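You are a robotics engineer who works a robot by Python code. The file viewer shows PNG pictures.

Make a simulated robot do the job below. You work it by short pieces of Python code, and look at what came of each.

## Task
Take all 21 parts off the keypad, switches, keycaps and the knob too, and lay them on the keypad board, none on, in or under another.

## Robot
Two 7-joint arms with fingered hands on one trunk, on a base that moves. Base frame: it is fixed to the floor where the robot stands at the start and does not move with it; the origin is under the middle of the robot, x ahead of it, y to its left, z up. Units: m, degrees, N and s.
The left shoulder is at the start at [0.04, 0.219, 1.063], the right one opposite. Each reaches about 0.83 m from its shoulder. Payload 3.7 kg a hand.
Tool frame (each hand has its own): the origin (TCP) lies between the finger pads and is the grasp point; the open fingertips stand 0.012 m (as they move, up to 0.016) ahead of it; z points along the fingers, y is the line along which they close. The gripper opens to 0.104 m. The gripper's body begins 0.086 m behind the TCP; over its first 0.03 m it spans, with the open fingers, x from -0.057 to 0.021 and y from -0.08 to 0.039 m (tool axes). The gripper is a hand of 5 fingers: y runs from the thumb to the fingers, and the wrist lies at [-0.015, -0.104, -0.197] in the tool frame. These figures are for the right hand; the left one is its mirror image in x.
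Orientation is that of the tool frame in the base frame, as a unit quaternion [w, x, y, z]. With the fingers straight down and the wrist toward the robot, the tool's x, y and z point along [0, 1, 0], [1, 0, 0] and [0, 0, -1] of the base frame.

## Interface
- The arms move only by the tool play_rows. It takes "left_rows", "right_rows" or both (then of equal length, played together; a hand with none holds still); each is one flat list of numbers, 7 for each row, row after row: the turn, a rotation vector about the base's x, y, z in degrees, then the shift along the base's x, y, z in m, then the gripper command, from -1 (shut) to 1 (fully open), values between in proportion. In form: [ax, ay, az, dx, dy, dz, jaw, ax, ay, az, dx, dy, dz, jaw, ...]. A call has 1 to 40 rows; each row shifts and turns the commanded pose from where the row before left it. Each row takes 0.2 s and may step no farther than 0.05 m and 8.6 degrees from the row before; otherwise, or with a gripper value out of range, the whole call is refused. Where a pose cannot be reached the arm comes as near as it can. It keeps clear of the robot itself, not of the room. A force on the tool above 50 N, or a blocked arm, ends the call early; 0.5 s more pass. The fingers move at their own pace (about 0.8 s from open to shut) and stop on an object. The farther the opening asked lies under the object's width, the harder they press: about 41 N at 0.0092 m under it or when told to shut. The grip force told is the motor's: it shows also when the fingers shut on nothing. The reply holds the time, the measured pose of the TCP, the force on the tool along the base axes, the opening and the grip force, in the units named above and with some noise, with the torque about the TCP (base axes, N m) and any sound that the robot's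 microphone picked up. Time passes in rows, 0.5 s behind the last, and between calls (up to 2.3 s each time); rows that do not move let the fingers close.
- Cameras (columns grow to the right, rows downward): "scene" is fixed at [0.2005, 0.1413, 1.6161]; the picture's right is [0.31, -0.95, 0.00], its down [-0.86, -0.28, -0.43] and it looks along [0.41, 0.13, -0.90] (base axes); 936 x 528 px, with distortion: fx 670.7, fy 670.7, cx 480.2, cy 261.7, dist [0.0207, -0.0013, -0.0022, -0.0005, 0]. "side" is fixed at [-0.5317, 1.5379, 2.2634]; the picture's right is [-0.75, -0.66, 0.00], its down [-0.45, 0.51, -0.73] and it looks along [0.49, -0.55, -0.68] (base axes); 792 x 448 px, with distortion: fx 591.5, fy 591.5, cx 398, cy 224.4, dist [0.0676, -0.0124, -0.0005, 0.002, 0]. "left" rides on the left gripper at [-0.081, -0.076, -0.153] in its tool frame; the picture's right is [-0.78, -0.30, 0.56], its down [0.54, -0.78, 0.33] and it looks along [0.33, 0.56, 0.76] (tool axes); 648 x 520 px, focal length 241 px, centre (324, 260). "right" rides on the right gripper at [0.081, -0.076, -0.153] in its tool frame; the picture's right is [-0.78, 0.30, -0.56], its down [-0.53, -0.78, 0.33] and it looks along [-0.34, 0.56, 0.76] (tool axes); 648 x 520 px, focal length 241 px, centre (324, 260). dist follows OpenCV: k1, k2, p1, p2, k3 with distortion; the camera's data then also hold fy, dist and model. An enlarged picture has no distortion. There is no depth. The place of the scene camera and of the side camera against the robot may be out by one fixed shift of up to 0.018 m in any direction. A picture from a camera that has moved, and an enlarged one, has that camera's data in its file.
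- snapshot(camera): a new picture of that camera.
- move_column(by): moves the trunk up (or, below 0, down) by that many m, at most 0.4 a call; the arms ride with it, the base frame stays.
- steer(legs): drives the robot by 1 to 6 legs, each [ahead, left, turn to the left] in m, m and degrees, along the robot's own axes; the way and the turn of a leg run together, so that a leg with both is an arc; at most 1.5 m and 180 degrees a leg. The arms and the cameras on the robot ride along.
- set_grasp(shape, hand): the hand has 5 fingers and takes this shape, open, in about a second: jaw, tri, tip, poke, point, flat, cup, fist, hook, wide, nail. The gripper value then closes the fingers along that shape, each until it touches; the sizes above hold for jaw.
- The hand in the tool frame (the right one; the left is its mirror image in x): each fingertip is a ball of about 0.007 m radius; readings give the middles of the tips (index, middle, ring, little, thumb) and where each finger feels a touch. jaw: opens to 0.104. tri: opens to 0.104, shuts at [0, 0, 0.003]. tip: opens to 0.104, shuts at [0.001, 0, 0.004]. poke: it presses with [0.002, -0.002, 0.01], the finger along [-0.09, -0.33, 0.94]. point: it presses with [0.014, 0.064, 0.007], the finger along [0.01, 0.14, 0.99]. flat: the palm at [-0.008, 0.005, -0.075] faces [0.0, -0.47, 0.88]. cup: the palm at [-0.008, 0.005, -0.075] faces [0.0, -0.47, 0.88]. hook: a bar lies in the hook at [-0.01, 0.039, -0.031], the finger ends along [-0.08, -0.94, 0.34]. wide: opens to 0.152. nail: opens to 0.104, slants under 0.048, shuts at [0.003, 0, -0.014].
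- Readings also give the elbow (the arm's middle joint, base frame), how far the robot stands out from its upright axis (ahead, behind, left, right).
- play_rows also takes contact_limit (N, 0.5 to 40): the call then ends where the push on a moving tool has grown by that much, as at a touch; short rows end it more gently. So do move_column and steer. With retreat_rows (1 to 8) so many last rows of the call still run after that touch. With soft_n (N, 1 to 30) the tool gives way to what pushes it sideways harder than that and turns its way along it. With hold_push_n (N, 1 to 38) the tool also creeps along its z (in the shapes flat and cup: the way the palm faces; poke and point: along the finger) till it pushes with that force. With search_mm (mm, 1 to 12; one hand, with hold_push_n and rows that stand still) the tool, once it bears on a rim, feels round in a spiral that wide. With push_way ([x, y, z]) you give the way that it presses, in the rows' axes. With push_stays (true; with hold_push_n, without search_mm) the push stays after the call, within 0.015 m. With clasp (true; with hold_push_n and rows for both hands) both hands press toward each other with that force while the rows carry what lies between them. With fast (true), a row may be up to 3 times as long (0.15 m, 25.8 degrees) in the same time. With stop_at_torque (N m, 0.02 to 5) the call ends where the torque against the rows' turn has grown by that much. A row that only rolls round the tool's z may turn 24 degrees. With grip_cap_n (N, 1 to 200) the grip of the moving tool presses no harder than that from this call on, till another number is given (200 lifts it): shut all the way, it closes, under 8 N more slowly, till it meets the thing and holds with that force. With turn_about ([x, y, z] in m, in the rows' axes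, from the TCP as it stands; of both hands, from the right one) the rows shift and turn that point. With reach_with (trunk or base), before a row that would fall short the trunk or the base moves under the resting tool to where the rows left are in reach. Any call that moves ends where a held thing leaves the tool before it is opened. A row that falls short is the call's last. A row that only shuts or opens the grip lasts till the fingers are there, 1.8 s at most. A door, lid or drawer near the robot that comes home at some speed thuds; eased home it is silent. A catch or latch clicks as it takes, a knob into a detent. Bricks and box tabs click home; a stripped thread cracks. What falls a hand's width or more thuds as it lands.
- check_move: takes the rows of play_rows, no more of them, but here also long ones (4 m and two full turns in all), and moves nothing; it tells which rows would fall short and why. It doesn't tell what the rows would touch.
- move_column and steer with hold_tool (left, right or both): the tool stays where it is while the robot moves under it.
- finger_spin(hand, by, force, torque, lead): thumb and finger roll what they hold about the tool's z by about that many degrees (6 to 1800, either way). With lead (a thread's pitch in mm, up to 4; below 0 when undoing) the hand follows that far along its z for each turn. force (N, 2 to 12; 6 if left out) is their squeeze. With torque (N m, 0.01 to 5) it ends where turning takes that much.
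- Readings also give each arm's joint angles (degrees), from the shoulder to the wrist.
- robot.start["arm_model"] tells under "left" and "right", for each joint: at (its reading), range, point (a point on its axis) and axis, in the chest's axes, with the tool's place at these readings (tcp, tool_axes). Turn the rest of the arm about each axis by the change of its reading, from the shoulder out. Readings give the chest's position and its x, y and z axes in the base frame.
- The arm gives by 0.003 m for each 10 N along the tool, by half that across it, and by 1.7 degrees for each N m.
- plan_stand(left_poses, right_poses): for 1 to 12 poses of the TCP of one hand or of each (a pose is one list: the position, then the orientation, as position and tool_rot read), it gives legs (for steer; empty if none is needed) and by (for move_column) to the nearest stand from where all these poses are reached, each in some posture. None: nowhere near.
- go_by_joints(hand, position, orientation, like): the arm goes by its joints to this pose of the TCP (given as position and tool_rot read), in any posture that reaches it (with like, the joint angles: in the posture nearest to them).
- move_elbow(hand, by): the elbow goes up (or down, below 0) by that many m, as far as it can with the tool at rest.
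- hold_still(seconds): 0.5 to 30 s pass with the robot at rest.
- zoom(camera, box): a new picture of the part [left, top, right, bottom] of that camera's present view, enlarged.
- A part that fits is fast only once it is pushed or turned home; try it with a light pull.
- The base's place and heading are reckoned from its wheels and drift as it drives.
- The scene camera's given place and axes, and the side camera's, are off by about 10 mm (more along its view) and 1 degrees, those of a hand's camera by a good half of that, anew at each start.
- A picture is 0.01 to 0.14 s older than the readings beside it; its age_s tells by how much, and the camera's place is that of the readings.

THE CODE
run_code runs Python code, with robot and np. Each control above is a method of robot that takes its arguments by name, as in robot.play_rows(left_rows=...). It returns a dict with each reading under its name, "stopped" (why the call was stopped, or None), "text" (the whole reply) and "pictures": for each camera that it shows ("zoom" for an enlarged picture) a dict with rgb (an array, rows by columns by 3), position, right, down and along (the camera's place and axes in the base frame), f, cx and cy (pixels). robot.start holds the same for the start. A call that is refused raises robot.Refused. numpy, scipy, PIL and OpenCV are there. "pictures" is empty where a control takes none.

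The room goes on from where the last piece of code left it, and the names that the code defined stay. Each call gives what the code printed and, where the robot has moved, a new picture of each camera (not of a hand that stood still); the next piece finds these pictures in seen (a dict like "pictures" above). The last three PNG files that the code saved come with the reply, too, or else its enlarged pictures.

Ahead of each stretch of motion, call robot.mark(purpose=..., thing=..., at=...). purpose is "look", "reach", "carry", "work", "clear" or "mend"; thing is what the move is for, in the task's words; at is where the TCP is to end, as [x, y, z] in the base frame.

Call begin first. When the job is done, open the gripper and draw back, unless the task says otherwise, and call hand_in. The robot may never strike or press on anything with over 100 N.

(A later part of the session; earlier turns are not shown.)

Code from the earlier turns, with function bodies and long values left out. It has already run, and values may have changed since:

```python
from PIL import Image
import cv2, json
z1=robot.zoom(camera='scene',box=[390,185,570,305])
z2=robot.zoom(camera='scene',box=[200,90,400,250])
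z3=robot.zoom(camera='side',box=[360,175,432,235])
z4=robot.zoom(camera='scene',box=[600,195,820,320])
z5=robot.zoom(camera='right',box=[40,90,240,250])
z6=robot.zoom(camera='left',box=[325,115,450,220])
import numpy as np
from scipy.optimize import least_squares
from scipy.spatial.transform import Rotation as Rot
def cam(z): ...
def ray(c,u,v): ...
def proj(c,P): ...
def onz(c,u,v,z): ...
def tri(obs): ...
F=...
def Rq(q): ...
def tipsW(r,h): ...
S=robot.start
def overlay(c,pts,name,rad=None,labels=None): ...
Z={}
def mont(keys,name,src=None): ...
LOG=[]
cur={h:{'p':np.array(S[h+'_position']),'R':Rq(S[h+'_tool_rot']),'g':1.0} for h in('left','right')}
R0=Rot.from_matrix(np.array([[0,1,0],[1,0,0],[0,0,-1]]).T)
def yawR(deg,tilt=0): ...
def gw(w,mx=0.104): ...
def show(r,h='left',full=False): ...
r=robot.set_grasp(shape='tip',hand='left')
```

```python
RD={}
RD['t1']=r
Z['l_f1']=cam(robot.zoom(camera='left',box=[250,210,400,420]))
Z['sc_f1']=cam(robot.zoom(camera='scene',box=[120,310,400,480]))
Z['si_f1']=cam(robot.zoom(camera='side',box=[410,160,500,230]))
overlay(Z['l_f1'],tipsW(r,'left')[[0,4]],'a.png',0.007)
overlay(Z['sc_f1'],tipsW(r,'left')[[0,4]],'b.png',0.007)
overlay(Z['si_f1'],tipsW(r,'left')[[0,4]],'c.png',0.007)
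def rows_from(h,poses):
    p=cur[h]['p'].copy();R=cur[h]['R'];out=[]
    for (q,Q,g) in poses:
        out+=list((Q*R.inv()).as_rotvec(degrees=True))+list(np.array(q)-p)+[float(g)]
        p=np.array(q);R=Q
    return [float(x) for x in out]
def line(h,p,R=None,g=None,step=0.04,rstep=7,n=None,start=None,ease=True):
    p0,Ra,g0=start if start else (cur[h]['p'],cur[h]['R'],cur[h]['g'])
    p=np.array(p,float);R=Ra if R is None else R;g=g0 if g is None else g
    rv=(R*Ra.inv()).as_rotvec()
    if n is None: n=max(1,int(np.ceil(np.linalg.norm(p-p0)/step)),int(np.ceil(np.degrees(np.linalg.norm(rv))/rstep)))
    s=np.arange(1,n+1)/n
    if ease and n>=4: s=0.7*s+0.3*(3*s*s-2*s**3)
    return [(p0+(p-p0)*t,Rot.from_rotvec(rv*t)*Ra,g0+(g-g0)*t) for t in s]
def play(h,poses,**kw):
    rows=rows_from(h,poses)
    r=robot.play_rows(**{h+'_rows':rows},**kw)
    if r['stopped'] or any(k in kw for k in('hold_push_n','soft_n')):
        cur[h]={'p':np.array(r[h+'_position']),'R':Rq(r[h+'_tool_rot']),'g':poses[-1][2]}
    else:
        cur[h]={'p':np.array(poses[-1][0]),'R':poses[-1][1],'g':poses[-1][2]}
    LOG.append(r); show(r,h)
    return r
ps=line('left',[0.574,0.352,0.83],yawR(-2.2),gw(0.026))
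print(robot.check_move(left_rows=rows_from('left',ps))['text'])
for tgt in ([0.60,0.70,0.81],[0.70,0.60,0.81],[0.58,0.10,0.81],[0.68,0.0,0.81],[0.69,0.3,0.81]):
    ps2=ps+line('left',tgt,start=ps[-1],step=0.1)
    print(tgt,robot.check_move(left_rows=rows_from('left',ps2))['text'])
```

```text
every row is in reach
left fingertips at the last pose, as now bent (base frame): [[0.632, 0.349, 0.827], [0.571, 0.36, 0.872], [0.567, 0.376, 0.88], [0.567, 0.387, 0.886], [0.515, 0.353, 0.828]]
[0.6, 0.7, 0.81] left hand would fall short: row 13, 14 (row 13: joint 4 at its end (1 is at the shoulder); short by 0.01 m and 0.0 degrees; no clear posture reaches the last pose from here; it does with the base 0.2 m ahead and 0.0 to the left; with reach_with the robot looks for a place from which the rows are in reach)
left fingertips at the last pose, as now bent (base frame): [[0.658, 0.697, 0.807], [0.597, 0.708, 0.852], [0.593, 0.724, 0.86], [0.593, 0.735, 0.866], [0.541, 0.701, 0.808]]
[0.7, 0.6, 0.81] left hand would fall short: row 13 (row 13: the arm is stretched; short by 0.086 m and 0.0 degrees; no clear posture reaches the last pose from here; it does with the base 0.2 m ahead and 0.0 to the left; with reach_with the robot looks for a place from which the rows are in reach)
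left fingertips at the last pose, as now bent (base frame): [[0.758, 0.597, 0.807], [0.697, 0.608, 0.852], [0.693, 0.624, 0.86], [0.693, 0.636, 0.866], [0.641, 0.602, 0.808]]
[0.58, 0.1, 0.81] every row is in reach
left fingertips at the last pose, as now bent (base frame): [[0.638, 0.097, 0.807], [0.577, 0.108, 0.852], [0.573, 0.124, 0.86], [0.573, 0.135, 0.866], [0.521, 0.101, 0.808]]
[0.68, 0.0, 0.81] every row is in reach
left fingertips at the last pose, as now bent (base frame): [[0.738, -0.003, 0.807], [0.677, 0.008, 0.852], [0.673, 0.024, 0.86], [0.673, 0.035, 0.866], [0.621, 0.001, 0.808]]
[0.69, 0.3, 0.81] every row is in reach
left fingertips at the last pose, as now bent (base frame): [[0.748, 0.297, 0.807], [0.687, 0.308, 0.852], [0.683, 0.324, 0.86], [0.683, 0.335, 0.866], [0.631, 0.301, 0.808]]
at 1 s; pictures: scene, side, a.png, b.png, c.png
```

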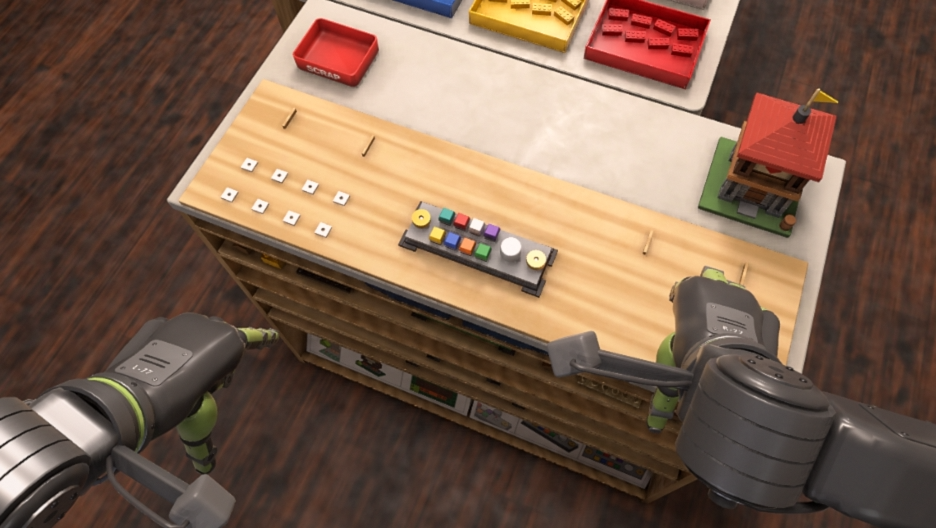

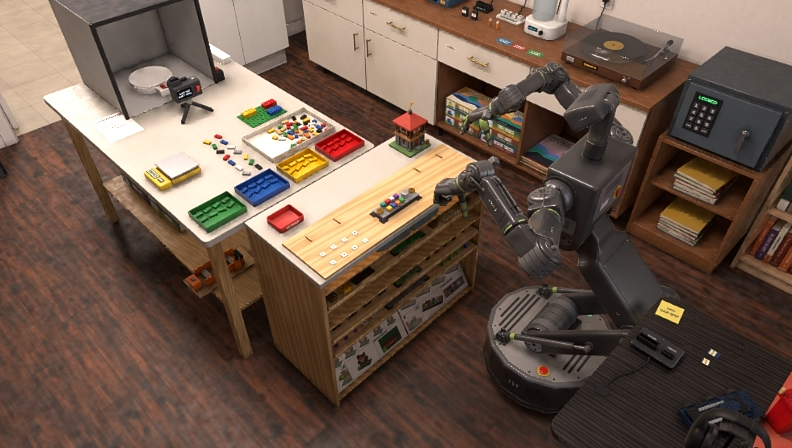

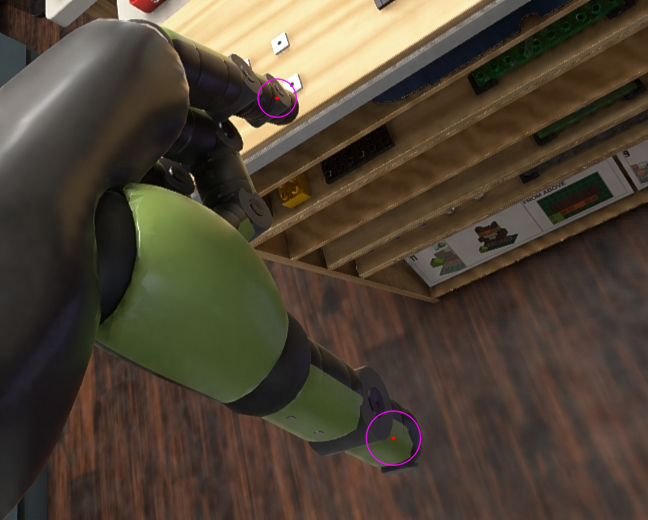

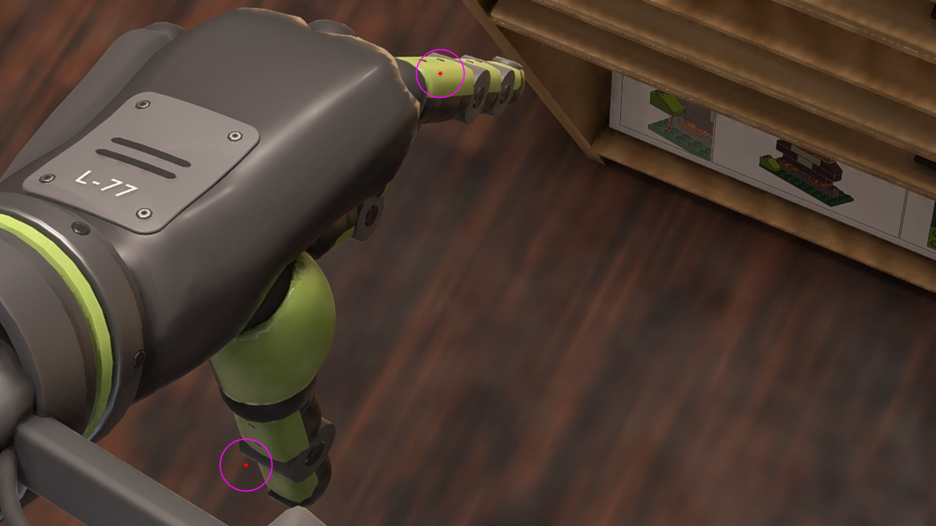

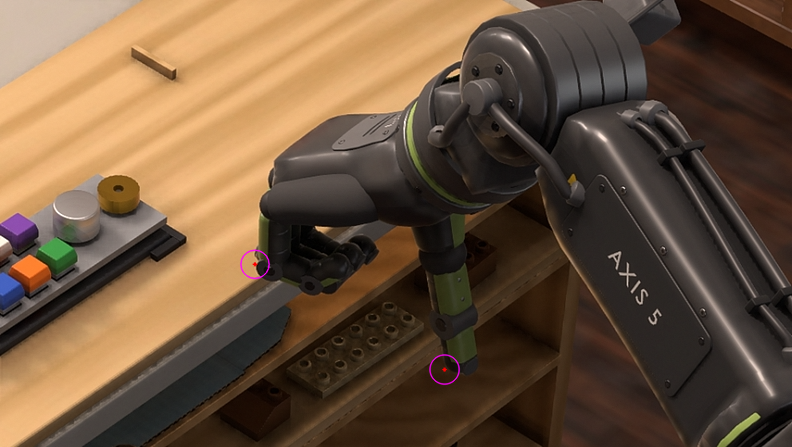

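```python
V={}   # view name -> (camera name, cam dict)
def addview(n,cn,c): V[n]=(cn,c)
for n,cn,c in[('z1','scene',cam(z1)),('z2','scene',cam(z2)),('z3','side',cam(z3)),('z4','scene',cam(z4)),('z5','right',cam(z5)),('z6','left',cam(z6))]: addview(n,cn,c)
for k,c in Z.items(): addview(k,{'sc':'scene','si':'side','l':'left','r':'right'}[k.split('_')[0]],c)
OBS=[]
def ob(v,d,s=1.0):
    for n,uv in d.items(): OBS.append((v,n,uv,s))
for n,o in F.items():
    for k,uv in o.items():
        ob({'scene':'z1','side':'z3','right':'z5','left':'z6'}[k],{n:uv},1.0 if n.startswith('nut') else 1.5)
ob('sc_h',dict(HF0=(248.5,68.5),HF1=(427.5,133.5),HF2=(610,199.5),HF3=(795.5,266.5),HN0=(130,247),HN1=(312.5,315),HN2=(498,384),HN3=(687,454.5)))
ob('si_h',dict(HF0=(286,292),HF1=(351.5,249),HF2=(415.5,206.5),HF3=(477.5,165),HN0=(347.5,340.5),HN1=(413.5,296),HN2=(477,252.5),HN3=(539.5,210),R1n=(219,208),R1f=(183,182),R2n=(388,103),R2f=(352,78)))
ob('l_h',dict(HF3=(342,222.5),HN0=(105.5,503),R2n=(294,96.5),R2f=(283,45)))
ob('z2',dict(R1n=(414,118),R1f=(452,62),R2n=(674,208),R2f=(708,150)),1.5)
ob('z4',dict(R3n=(196,238),R3f=(226,151),R4f=(623,287)),1.5)
ob('l_r',dict(R3n=(138.5,444),R3f=(81.5,402),R4n=(564.5,114.5),R4f=(486,84.5)),1.5)
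ob('r_h',dict(R2n=(310,186),R2f=(443,155)),2)
ob('r_r',dict(R3n=(151,186),R3f=(195,121),R4n=(438,405)),1.5)
ob('si_k',dict(R3n=(539,35),R3f=(503,15),R2n=(60,340),R2f=(24,317)))
KNOWN=[]  # (view, world point, uv, sigma px)
t1=tipsW(RD['t1'],'left')
KNOWN+=[('l_f1',t1[0],(279,105),3),('l_f1',t1[4],(395,438),5),('si_f1',t1[4],(457,362),4)]
CN=['scene','side','left','right']
CE={k:np.zeros(6) for k in CN}
def fix(c,e):
    M=np.stack([c['right'],c['down'],c['along']],1)
    U,_,Vt=np.linalg.svd(M);M=U@Vt
    M2=M@Rot.from_rotvec(e[3:]).as_matrix()
    d=dict(c);d['position']=np.array(c['position'])+M@e[:3];d['right'],d['down'],d['along']=M2.T
    return d
PT={}
LEVEL=[['HF0','HF1','HF2','HF3','HN0','HN1','HN2','HN3'],['R1n','R1f','R2n','R2f','R3n','R3f','R4n','R4f'],['teal','red','white','purple','yellow','blue','orange','green'],['pNL','pNR','pFR','pFL'],['nutL','nutR']]
def BA(verbose=True):
    names=sorted({o[1] for o in OBS})
    names=[n for n in names if len({(V[o[0]][0],tuple(np.round(V[o[0]][1]['position'],2))) for o in OBS if o[1]==n})>=2]
    for n in names:
        if n not in PT: PT[n]=tri([(fix(V[o[0]][1],CE[V[o[0]][0]]),o[2]) for o in OBS if o[1]==n])[0]
    ix={n:i for i,n in enumerate(names)}
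    obs=[o for o in OBS if o[1] in ix]
    x0=np.concatenate([CE[k] for k in CN]+[PT[n] for n in names])
    byv={}
    for o in obs: byv.setdefault(o[0],[]).append(o)
    def res(x):
        ce={k:x[6*i:6*i+6] for i,k in enumerate(CN)};P=x[24:].reshape(-1,3);out=[]
        fc={v:fix(V[v][1],ce[V[v][0]]) for v in set(byv)|{k[0] for k in KNOWN}}
        for v,l in byv.items():
            out.append(((proj(fc[v],P[[ix[o[1]] for o in l]])-np.array([o[2] for o in l]))/np.array([o[3] for o in l])[:,None]).ravel())
        for v,W,uv,s in KNOWN: out.append((proj(fc[v],W)-uv)/s)
        for k in CN:
            sp,sr=(0.015,np.radians(1)) if k in('scene','side') else (0.004,np.radians(0.5))
            out.append(ce[k]/np.array([sp]*3+[sr]*3))
        for g in LEVEL:
            z=np.array([P[ix[n],2] for n in g if n in ix]); out.append((z-z.mean())/0.0002)
        return np.concatenate(out)
    s=least_squares(res,x0,loss='soft_l1',x_scale=0.001)
    for i,k in enumerate(CN): CE[k]=s.x[6*i:6*i+6]
    for n in names: PT[n]=s.x[24:].reshape(-1,3)[ix[n]]
    cov=np.linalg.inv(s.jac.T@s.jac);sd=np.sqrt(np.diag(cov))
    if verbose:
        print('cost',s.cost,len(s.fun))
        for i,k in enumerate(CN): print(k,CE[k][:3]*1000,np.degrees(CE[k][3:]),'sd',sd[6*i:6*i+3]*1000)
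        for n in names: print(n,PT[n],np.round(sd[24+3*ix[n]:27+3*ix[n]]*1000,1))
        for o in obs:
            e=proj(fix(V[o[0]][1],CE[V[o[0]][0]]),PT[o[1]])-o[2]
            if np.linalg.norm(e)>3*o[3]: print('  big',o[0],o[1],e)
        for v,W,uv,s_ in KNOWN: print('  known',v,proj(fix(V[v][1],CE[V[v][0]]),W)-uv)
BA()
```

```text
cost 32.34945628594814 268
scene [-14.0843   3.2078   4.5373] [ 0.5365 -0.3943 -0.5391] sd [4.3128 4.9302 4.5385]
side [2.6677 4.9816 6.4591] [ 0.051  -0.2808  0.1029] sd [ 8.953   8.3734 14.9512]
left [-0.33   -1.1642 -6.5669] [ 0.4432 -0.0416  0.3733] sd [1.1219 1.5288 2.3501]
right [-0.6227 -2.1228  6.1962] [ 0.1183  0.1437 -0.0339] sd [2.7445 2.1909 2.4935]
HF0 [0.6094 0.6508 0.799 ] [3.9 3.4 3.6]
HF1 [0.6065 0.6013 0.799 ] [3.8 3.1 3.6]
HF2 [0.6036 0.5516 0.799 ] [3.7 2.8 3.6]
HF3 [0.6009 0.5022 0.799 ] [3.6 2.5 3.6]
HN0 [0.5548 0.6539 0.799 ] [3.5 3.2 3.6]
HN1 [0.552  0.6042 0.799 ] [3.4 2.9 3.6]
HN2 [0.5492 0.5547 0.7989] [3.3 2.6 3.6]
HN3 [0.5463 0.5051 0.7989] [3.2 2.4 3.6]
R1f [0.7201 0.6302 0.8019] [4.7 3.7 3.8]
R1n [0.6862 0.6321 0.802 ] [4.4 3.6 3.8]
R2f [0.7123 0.4991 0.8018] [4.5 3.  3.8]
R2n [0.6782 0.5015 0.802 ] [4.2 2.9 3.8]
R3f [0.6882 0.0762 0.8019] [4.7 3.5 3.8]
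R3n [0.6537 0.0783 0.8019] [4.4 3.4 3.8]
R4f [ 0.6806 -0.054   0.8019] [5.1 4.5 3.8]
R4n [ 0.6466 -0.0522  0.8019] [4.8 4.4 3.8]
blue [0.5754 0.3251 0.8308] [3.3 2.1 3.4]
green [0.5726 0.2817 0.8308] [3.4 2.1 3.4]
knob [0.5863 0.2479 0.8357] [3.5 2.2 3.5]
nutL [0.5936 0.3763 0.8272] [3.5 2.2 3.4]
nutR [0.5841 0.2123 0.8272] [3.6 2.4 3.5]
orange [0.5738 0.3035 0.8309] [3.4 2.1 3.4]
pFL [0.6228 0.3868 0.8149] [3.7 2.3 3.6]
pFR [0.6118 0.1986 0.8148] [3.8 2.6 3.6]
pNL [0.5656 0.3897 0.8149] [3.3 2.1 3.5]
pNR [0.5549 0.2022 0.8149] [3.4 2.3 3.5]
purple [0.6043 0.28   0.8308] [3.6 2.2 3.4]
red [0.6066 0.3232 0.8308] [3.6 2.2 3.4]
teal [0.608  0.3452 0.8308] [3.6 2.2 3.4]
white [0.6052 0.3017 0.8308] [3.6 2.2 3.4]
yellow [0.5764 0.347  0.8309] [3.3 2.1 3.4]
  big l_h R2f [-3.1474  0.2121]
  known l_f1 [0.1014 1.3718]
  known l_f1 [-1.016  -3.4886]
  known si_f1 [ 1.6847 -0.9449]
at 1 s; pictures: none, as the robot has not moved
```

```python
YAW=-3.2
robot.mark(purpose='reach',thing='yellow keycap',at=[0.576,0.347,0.828])
r=play('left',line('left',[0.535,0.353,0.905],yawR(YAW),gw(0.024)))
print(r['text'])
RD['t2']=r
def fc(c,cn): return fix(c,CE[cn])
def zoomat(cn,P,half,base=None):
    c=base if base is not None else robot.snapshot(camera=cn)['pictures'][cn]
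    uv=proj(fc(c,cn),P);H,W=c['rgb'].shape[:2]
    hw=half;hh=half*H/W
    l=int(np.clip(uv[0]-hw,0,W-2*hw));t=int(np.clip(uv[1]-hh,0,H-2*hh))
    return cam(robot.zoom(camera=cn,box=[l,t,int(l+2*hw),int(t+2*hh)]))
Z['l_k2']=zoomat('left',PT['orange'],110)
Z['l_f2']=zoomat('left',r['left_position'],54)
Z['r_f2']=zoomat('right',r['left_position'],54)
Z['si_f2']=zoomat('side',r['left_position'],66)
t2=tipsW(r,'left')
overlay(fc(Z['l_k2'],'left'),[PT[n] for n in F],'a.png')
overlay(fc(Z['l_f2'],'left'),t2[[0,4]],'b.png',0.007)
overlay(fc(Z['r_f2'],'right'),t2[[0,4]],'c.png',0.007)
```

```text
t 3.6 stop None p [0.5364, 0.3542, 0.9047] rv [ 0.1  0.1 -3.2] F [0.0, -0.6, 0.0] M [0.01, -0.01, 0.0] w 0.0233 ff 0.2 {}
t: 3.6
left_position: [0.5364, 0.3542, 0.9047]
left_tool_rot: [-0.001, 0.727, 0.687, 0.0]
left_force: [0.0, -0.6, 0.0]
left_moment: [0.01, -0.01, 0.0]
left_grip_width: 0.0233
left_finger_force: 0.2
left_shape: tip
left_fingertips: [[-0.0001, 0.0195, 0.004], [0.009, -0.0038, -0.0475], [0.0243, -0.007, -0.0545], [0.0356, -0.0075, -0.0619], [-0.0002, -0.0202, 0.0024]]
left_joint angles: [53.9, 58.1, -32.5, 100.2, 59.5, -83.6, 22.7]
left_elbow: [0.1913, 0.4825, 0.9742]
right_position: [0.4222, 0.0563, 1.0547]
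right_tool_rot: [0.0, 0.707, 0.707, -0.001]
right_force: [-0.5, -0.1, 0.6]
right_moment: [0.02, -0.03, 0.0]
right_grip_width: 0.1038
right_finger_force: 0.1
right_shape: jaw
right_fingertips: [[0.0057, 0.0578, 0.0024], [-0.0113, 0.0598, 0.0043], [-0.0282, 0.0591, 0.0001], [-0.0437, 0.0572, -0.0194], [-0.0001, -0.0585, 0.0024]]
right_joint angles: [113.8, 8.8, -78.7, 100.1, -101.5, 101.1, -91.1]
right_elbow: [0.3281, -0.248, 1.1937]
left joints allow a turn about the tool's z of: [110.0, -160.0]
trunk travel left (down, up): [-0.3, 0.171]
robot x, y, heading: [-0.0, 0.0012, 0.2]
stands out: [0.58, 0.397, 0.561, 0.302]
chest position: [0.0025, 0.002, 1.0629]
chest axes: [[1.0, -0.0001, -0.0017], [0.0, 1.0, -0.0018], [0.0017, 0.0018, 1.0]]
at 4 s; pictures: scene, left, side, a.png, b.png, c.png
```

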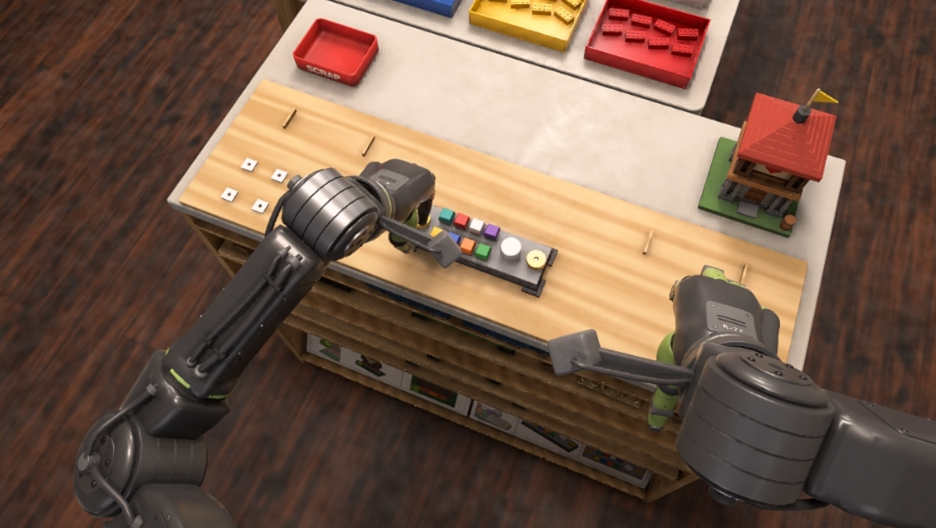

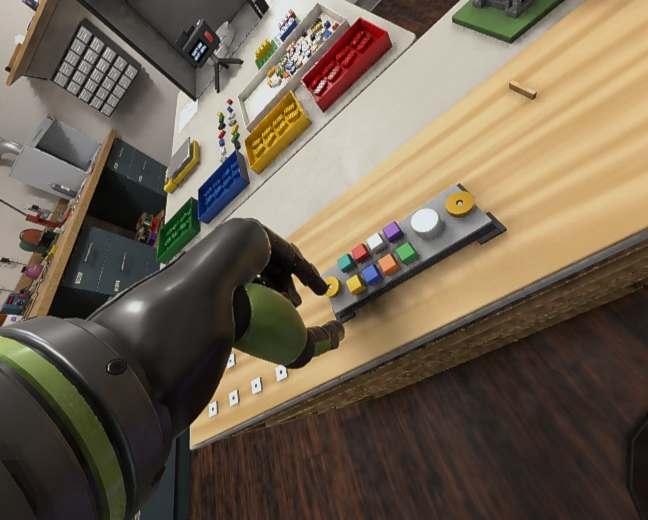

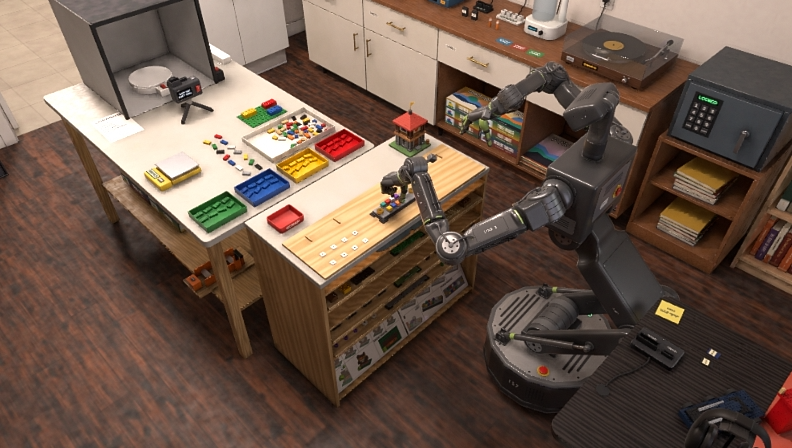

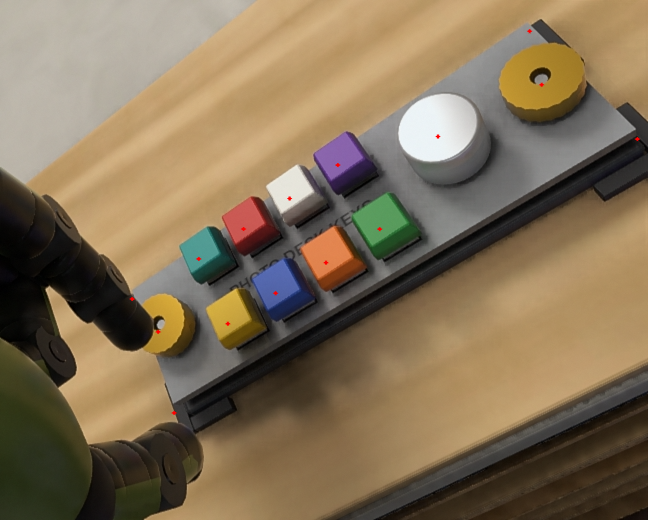

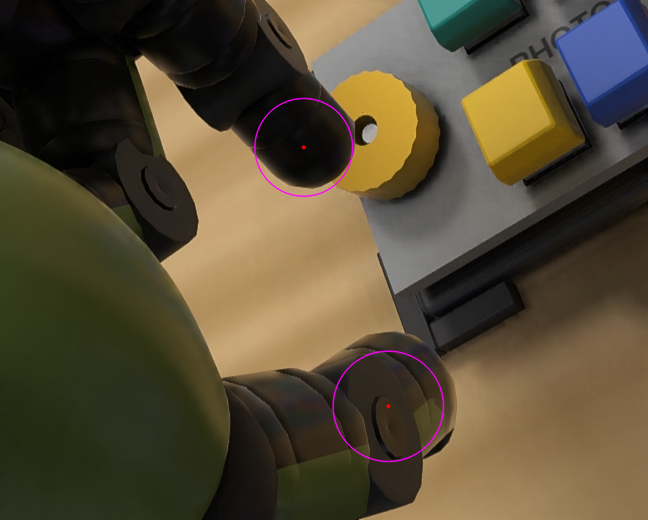

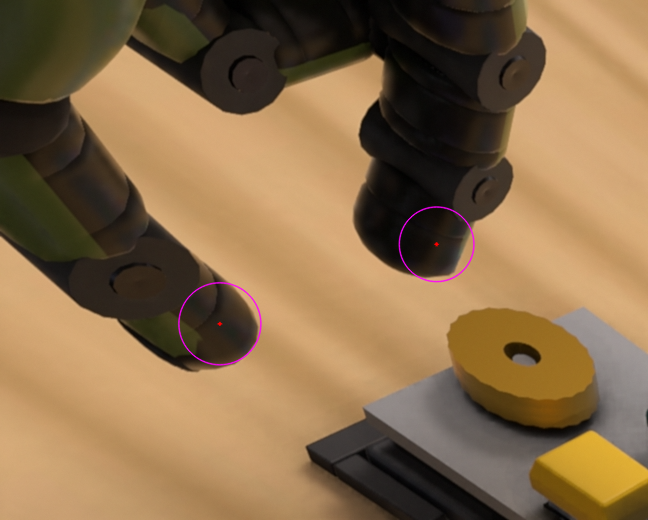

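```python
bl=seen['left']
Z['l_k2a']=zoomat('left',(PT['blue']+PT['white'])/2,54,bl)
Z['l_k2b']=zoomat('left',(PT['knob']+PT['nutR'])/2,54,bl)
Z['l_r2']=zoomat('left',PT['R3n'],54,bl)
Z['l_h2']=zoomat('left',(PT['HN1']+PT['HN2'])/2,54,bl)
mont(['l_k2a','l_k2b'],'a.png');mont(['l_r2','l_h2'],'b.png');mont(['si_f2'],'c.png')
```

```text
at 4 s; pictures: a.png, b.png, c.png
```

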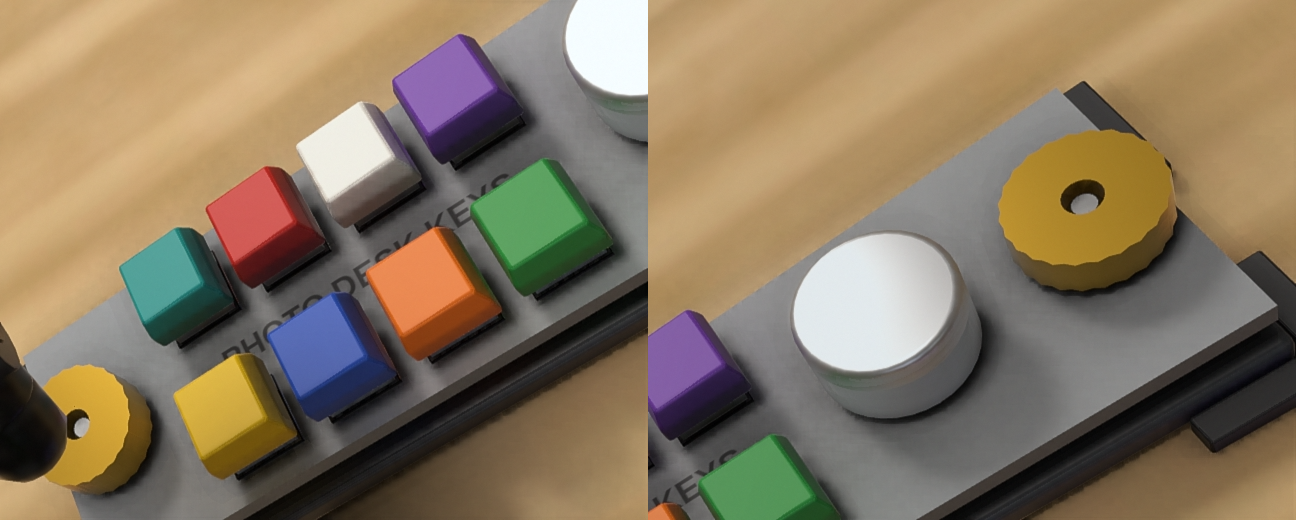

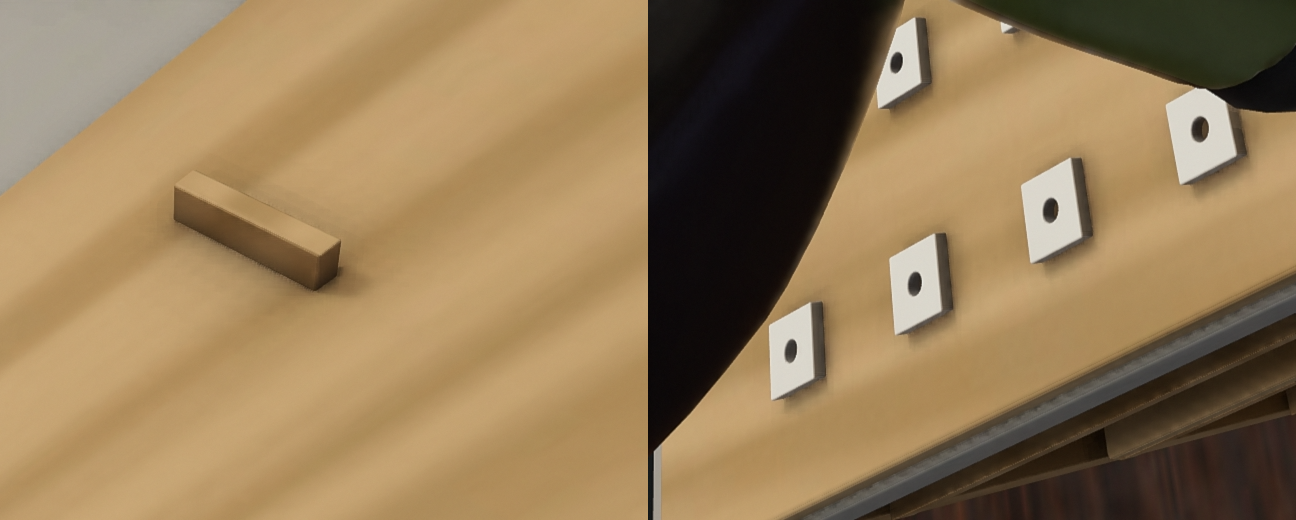

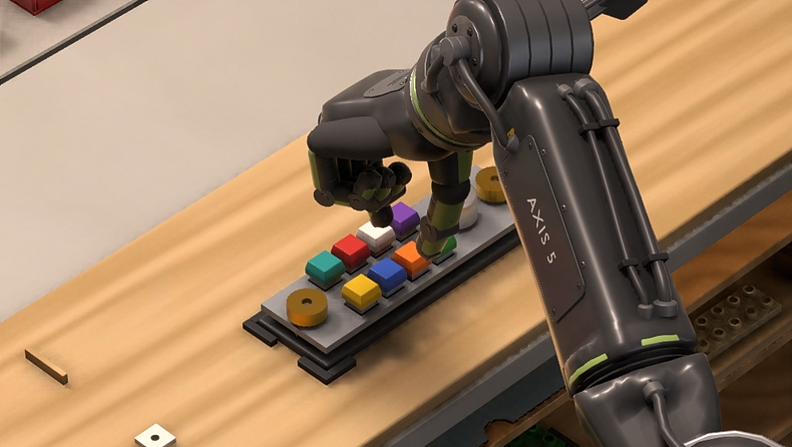

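```python
for k in ['l_k2','l_f2','r_f2','si_f2','l_k2a','l_k2b','l_r2','l_h2','l_f1']: addview(k,{'sc':'scene','si':'side','l':'left','r':'right'}[k.split('_')[0]],Z[k])
ob('l_k2a',dict(teal=(162,273),red=(250,213),white=(342,149),purple=(441,84),yellow=(218,404),blue=(314,344),orange=(415,280),green=(523,213),nutL=(77,424)),1.5)
ob('l_k2b',dict(nutR=(434.5,197),knob=(228,301),pFR=(410,89),pNR=(629.5,304)),1.5)
ob('l_f2',dict(pNL=(394,294),pFL=(312,63)),1.5)
ob('l_r2',dict(R3n=(330,247),R3f=(184,178)),1.5)
ob('l_h2',dict(HN0=(142.5,351),HN1=(266.5,284),HN2=(402.5,210),HN3=(552,129),HF2=(248,62)),1.5)
KNOWN+=[('l_f2',t2[0],(305,141),4),('l_f2',t2[4],(393,394),5),('r_f2',t2[0],(412,228),8),('r_f2',t2[4],(207,322),8),('si_f2',t2[0],(381,216),3),('si_f2',t2[4],(429,248),3)]
BA()
def sil(c,P,rad):
    d=np.array(P)-c['position'];L=np.linalg.norm(d);d/=L
    a=np.cross(d,[0,0,1.]);a/=np.linalg.norm(a);b=np.cross(d,a)
    t=np.linspace(0,2*np.pi,60)[:,None]
    return proj(c,np.array(P)+rad*(np.cos(t)*a+np.sin(t)*b))
def draw(c,cn,spheres=(),pts=(),polys=(),gain=1.0):
    c2=fc(c,cn);im=np.ascontiguousarray(c['rgb']).copy()
    if gain!=1: im=(255*(im/255.)**(1/gain)).astype(np.uint8)
    for P,rad in spheres: cv2.polylines(im,[np.round(sil(c2,P,rad)*16).astype(np.int32)],True,(255,0,255),1,cv2.LINE_AA,4)
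    for P in pts: cv2.circle(im,tuple(int(x) for x in np.round(proj(c2,P)*16)),24,(255,0,0),-1,cv2.LINE_AA,4)
    for pl in polys: cv2.polylines(im,[np.round(proj(c2,pl)*16).astype(np.int32)],True,(0,255,255),1,cv2.LINE_AA,4)
    return im
def save(ims,name):
    h=max(i.shape[0] for i in ims)
    Image.fromarray(np.hstack([np.pad(i,((0,h-i.shape[0]),(0,0),(0,0))) for i in ims])).save(name)
sp=[(t2[0],0.0072),(t2[4],0.0082)]
save([draw(Z['l_f2'],'left',sp,gain=1.6),draw(Z['r_f2'],'right',sp,gain=1.6)],'a.png')
save([draw(Z['si_f2'],'side',sp,gain=1.4)],'b.png')
```

```text
cost 177.0075362170355 324
scene [-13.7957   7.4514  -0.3479] [ 0.9037 -0.2717 -0.1045] sd [3.1516 3.9067 2.0232]
side [ -6.5974   4.1186 -16.664 ] [ 0.027  -0.0995  0.5536] sd [6.7583 8.0363 6.4084]
left [ 0.1358  1.3495 -7.5536] [ 0.8952 -0.2025  0.6264] sd [0.495  0.4802 1.4695]
right [0.1583 0.2076 5.7341] [0.1371 0.3583 0.4876] sd [1.8937 1.6005 1.4721]
HF0 [0.6166 0.6532 0.7971] [1.1 1.1 1.3]
HF1 [0.6132 0.6031 0.7971] [1.  1.  1.3]
HF2 [0.6097 0.5532 0.7972] [1.  0.9 1.3]
HF3 [0.6066 0.503  0.7971] [0.9 0.8 1.3]
HN0 [0.5615 0.6566 0.7971] [1.  1.  1.3]
HN1 [0.5581 0.6064 0.7971] [0.9 1.  1.3]
HN2 [0.5549 0.5563 0.7971] [0.9 0.9 1.3]
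HN3 [0.5515 0.5062 0.7971] [0.9 0.8 1.3]
R1f [0.7283 0.6315 0.8007] [1.4 1.2 1.4]
R1n [0.6941 0.6337 0.8007] [1.4 1.3 1.4]
R2f [0.7192 0.499  0.8006] [1.2 0.9 1.4]
R2n [0.6846 0.5017 0.8007] [1.1 0.9 1.4]
R3f [0.6907 0.0723 0.8007] [1.2 0.9 1.4]
R3n [0.6555 0.0746 0.8007] [1.1 0.9 1.4]
R4f [ 0.6816 -0.0587  0.8007] [1.5 1.2 1.4]
R4n [ 0.6471 -0.0565  0.8007] [1.5 1.2 1.4]
blue [0.5789 0.3242 0.8292] [0.8 0.7 1.2]
green [0.5759 0.2805 0.8292] [0.8 0.7 1.2]
knob [0.5888 0.2459 0.8344] [1.  0.7 1.5]
nutL [0.5979 0.3757 0.8255] [0.8 0.7 1.3]
nutR [0.5866 0.2103 0.8255] [0.8 0.7 1.3]
orange [0.5774 0.3025 0.8292] [0.8 0.7 1.2]
pFL [0.6277 0.386  0.8132] [0.9 0.7 1.3]
pFR [0.6146 0.1963 0.8132] [0.9 0.7 1.3]
pNL [0.5699 0.3897 0.8133] [0.9 0.7 1.3]
pNR [0.5571 0.2002 0.8132] [0.8 0.8 1.3]
purple [0.6079 0.2784 0.8292] [0.8 0.7 1.2]
red [0.6107 0.3219 0.8292] [0.8 0.7 1.2]
teal [0.6122 0.3438 0.8292] [0.9 0.7 1.2]
white [0.6093 0.3002 0.8292] [0.8 0.7 1.2]
yellow [0.5803 0.3461 0.8292] [0.8 0.7 1.2]
  big l_h2 HF2 [123.5188 -75.7062]
  known l_f1 [ 0.6277 -0.2408]
  known l_f1 [ 0.0777 -9.0092]
  known si_f1 [ 3.144  -3.4203]
  known l_f2 [-0.2022 -0.7152]
  known l_f2 [-3.2268  1.9665]
  known r_f2 [ 3.1791 15.5324]
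  known r_f2 [-9.402   1.5923]
  known si_f2 [-0.0264  3.3172]
  known si_f2 [-0.3708 -0.85  ]
at 4 s; pictures: a.png, b.png
```

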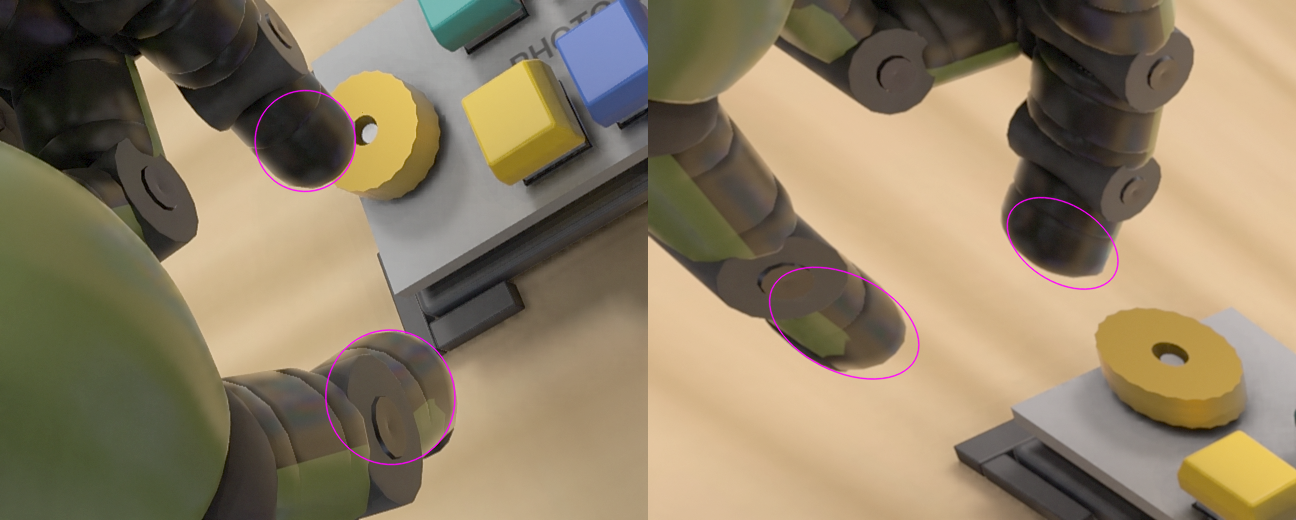

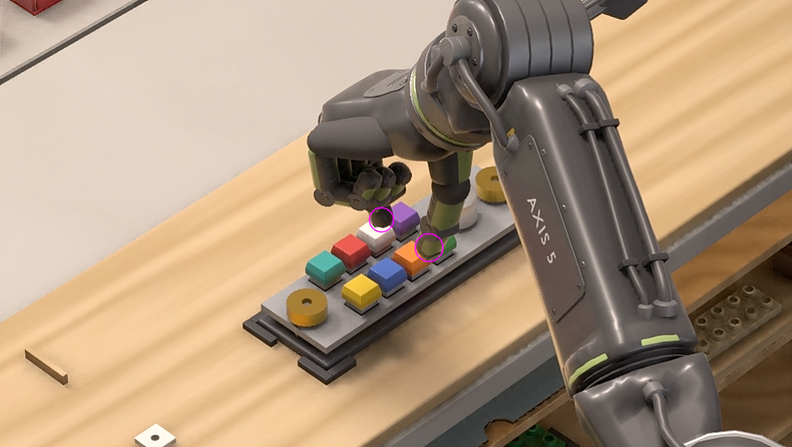

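```python
OBS[:]=[(v,'HF1' if (v=='l_h2' and n=='HF2') else n,uv,s) for v,n,uv,s in OBS]
BA(False)
def frame():
    global O,EU,EV,YAW
    d=(PT['pNL']-PT['pNR']+PT['pFL']-PT['pFR']+PT['HN0']-PT['HN3']+PT['HF0']-PT['HF3']);d[2]=0;EU=d/np.linalg.norm(d)
    EV=np.array([EU[1],-EU[0],0]);O=(PT['pNL']+PT['pNR']+PT['pFL']+PT['pFR'])/4;O[2]=0
    YAW=np.degrees(np.arctan2(EV[1],EV[0]))
frame()
def K(v,u,z): return O+EV*v+EU*u+np.array([0,0,z])
def toK(P): return np.array([(P-O)@EV,(P-O)@EU,P[2]])
print(O,YAW)
for n in PT: print(n,toK(PT[n])*1000)
def sq(P,a,z,b=None):
    b=a if b is None else b
    return np.array([[P[0],P[1],z]+EV*i*a/2+EU*j*b/2 for i,j in[(-1,-1),(-1,1),(1,1),(1,-1)]])
polys=[]
for n in['yellow','green','purple']: polys+=[sq(PT[n],0.0135,PT[n][2]),sq(PT[n],0.018,PT[n][2]-0.009)]
save([draw(Z['l_k2a'],'left',polys=polys)],'a.png')
save([draw(Z['sc_kl'],'scene',polys=polys)],'b.png')
save([draw(cam(z3),'side',polys=polys)],'c.png')
# board height from the rail foot
c=fc(Z['l_r2'],'left')
for uvt,uvb in[((320,254),(316,290)),((175,186),(175,219))]:
    T=onz(c,*uvt,PT['R3n'][2]);zs=np.linspace(0.785,0.8,151)
    e=[np.linalg.norm(proj(c,[T[0],T[1],z])-uvb) for z in zs];print('board z',zs[np.argmin(e)],min(e))
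cs=fc(S['pictures']['scene'],'scene')
for uv in[(262,80),(181,199),(807,261),(790,380)]: print('board corner',toK(onz(cs,*uv,0.7925)))
```

```text
[0.5924 0.293  0.    ] -3.86062433066874
HF0 [  0.124  360.9702 797.0209]
HF1 [  0.1348 310.7929 797.0021]
HF2 [  0.1395 260.4974 796.9927]
HF3 [  0.2014 210.4069 796.98  ]
HN0 [-55.1967 360.685  796.9739]
HN1 [-55.1712 310.3201 796.9768]
HN2 [-55.0658 260.1738 796.9474]
HN3 [-55.0613 209.9546 796.9541]
R1f [113.0262 346.8355 800.5735]
R1n [ 78.7032 346.6922 800.6246]
R2f [112.7614 214.0444 800.4888]
R2n [ 78.0964 214.3891 800.6116]
R3f [ 113.0895 -213.7351  800.6174]
R3n [  77.7721 -213.8267  800.6195]
R4f [ 112.8432 -345.0327  800.5984]
R4n [  78.3081 -345.1568  800.5981]
blue [-15.4821  30.1624 829.2214]
green [-15.5756 -13.6057 829.2098]
knob [ -0.4033 -47.2768 834.3752]
nutL [ -0.0042  82.8577 825.4801]
nutR [ -0.101  -82.9895 825.4946]
orange [-15.5066   8.3845 829.2224]
pFL [ 29.0251  95.1589 813.212 ]
pFR [ 28.7537 -95.0334 813.1516]
pNL [-28.9187  94.9058 813.2596]
pNR [-28.8601 -95.0313 813.183 ]
purple [ 16.4857 -13.6201 829.2231]
red [ 16.3944  29.989  829.2057]
teal [ 16.3927  51.9906 829.1951]
white [ 16.4654   8.2638 829.2183]
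yellow [-15.5673  52.0871 829.2299]
board z 0.7929 0.1010539625246944
board z 0.7933 0.6417971145576233
board corner [0.1479 0.4273 0.7925]
board corner [-0.0863  0.4223  0.7925]
board corner [ 0.1514 -0.4214  0.7925]
board corner [-0.0237 -0.4318  0.7925]
at 4 s; pictures: a.png, b.png, c.png
```

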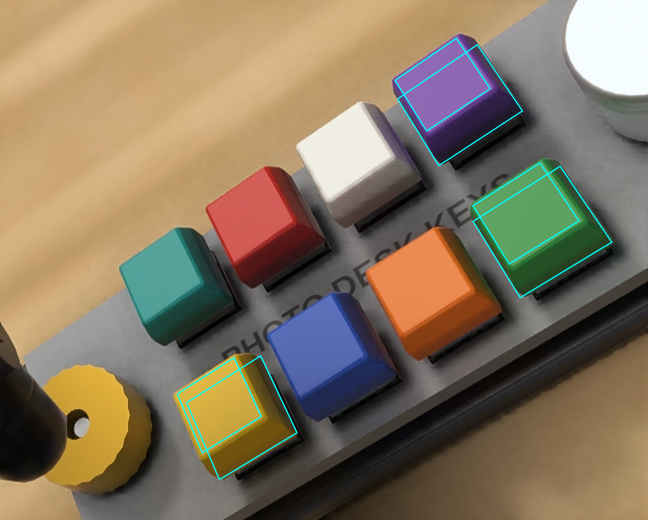

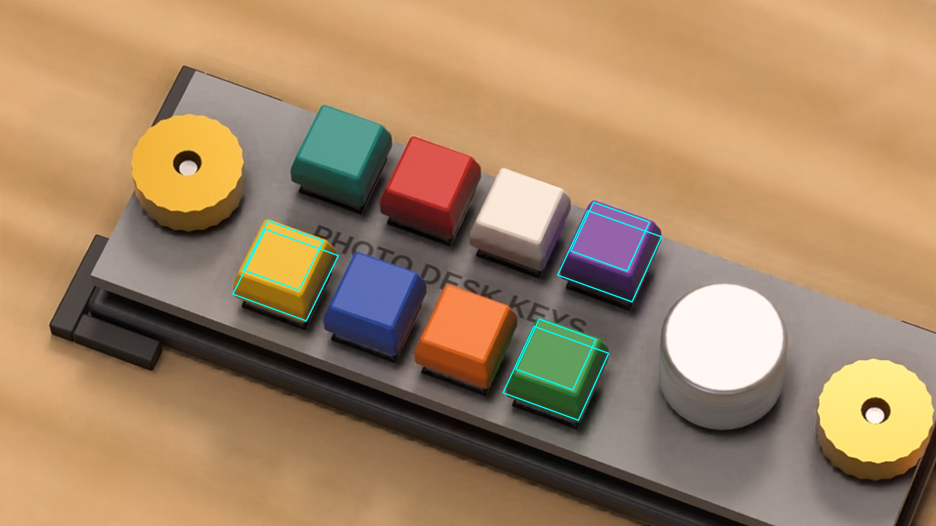

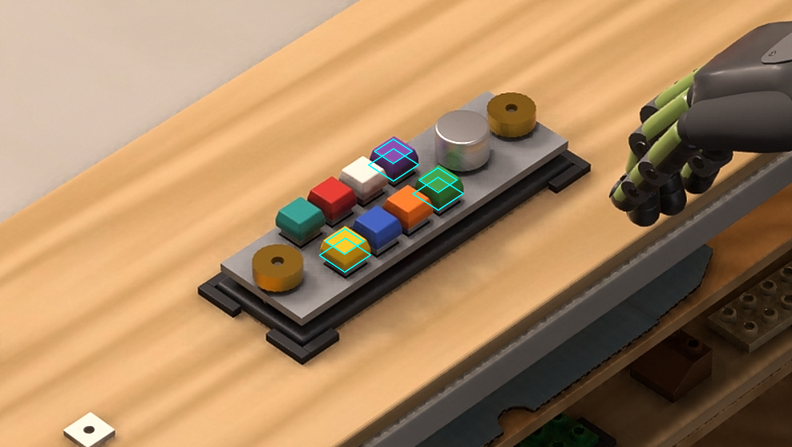

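```python
ZB=0.793; ZP=0.8132; ZC=0.8288
US=[0.0520,0.0301,0.0083,-0.0136]
RK=yawR(YAW)
for u in(-0.13,-0.04,0.05,0.08,0.11):
    print(u,robot.check_move(left_rows=rows_from('left',line('left',K(0.105,u,0.803),RK,step=0.1)))['text'].split('\n')[0])
def bez(h,ctrl,R=None,g=None,step=0.03,n=None,start=None,gs=(0,1)):
    p0,Ra,g0=start if start else (cur[h]['p'],cur[h]['R'],cur[h]['g'])
    R=Ra if R is None else R;g=g0 if g is None else g
    P=np.array([p0]+[np.array(c,float) for c in ctrl]);m=len(P)-1
    from math import comb
    t=np.linspace(0,1,400)[:,None]
    cv=sum(comb(m,i)*(1-t)**(m-i)*t**i*P[i] for i in range(m+1))
    L=np.r_[0,np.cumsum(np.linalg.norm(np.diff(cv,axis=0),axis=1))]
    rv=(R*Ra.inv()).as_rotvec()
    if n is None: n=max(2,int(np.ceil(L[-1]/step)),int(np.ceil(np.degrees(np.linalg.norm(rv))/6)))
    s=np.arange(1,n+1)/n; s=0.5*s+0.5*(3*s*s-2*s**3)
    return [(np.array([np.interp(x*L[-1],L,cv[:,k]) for k in range(3)]),Rot.from_rotvec(rv*x)*Ra,g0+(g-g0)*float(np.clip((x-gs[0])/(gs[1]-gs[0]),0,1))) for x in s]
robot.mark(purpose='reach',thing='yellow keycap',at=list(K(-0.016,US[0],0.828)))
r=play('left',bez('left',[K(-0.0183,US[0],0.875),K(-0.0183,US[0],0.843)],RK,gw(0.0205),step=0.02))
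print(toK(np.array(r['left_position'])),[toK(p) for p in tipsW(r,'left')[[0,4]]])
def look(r,tag,P=None,pts=(),polys=(),cams=('left','right','side'),half=None,gain=1.3):
    h='left';P=np.array(r[h+'_position']) if P is None else P
    t=tipsW(r,h);sp=[(t[0],0.0072),(t[4],0.0082)];ims=[]
    for cn in cams:
        k={'left':'l','right':'r','side':'si','scene':'sc'}[cn]+'_'+tag
        Z[k]=zoomat(cn,P,half or {'left':54,'right':54,'side':40,'scene':78}[cn]);addview(k,cn,Z[k])
        ims.append(draw(Z[k],cn,sp,pts,polys,gain))
    save(ims[:2],'a.png')
    if len(ims)>2: save(ims[2:],'b.png')
look(r,'3',pts=[PT[n] for n in F])
```

```text
-0.13 every row is in reach
-0.04 every row is in reach
0.05 every row is in reach
0.08 every row is in reach
0.11 every row is in reach
t 4.9 stop None p [0.5782, 0.346, 0.8436] rv [-0.1  0.1 -3.9] F [0.1, -0.1, -0.2] M [0.05, 0.0, 0.0] w 0.0197 ff 0.1 {}
[-0.0177  0.0519  0.8436] [array([-0.0005,  0.0521,  0.8394]), array([-0.0357,  0.0513,  0.8405])]
at 5 s; pictures: scene, left, side, a.png, b.png
```

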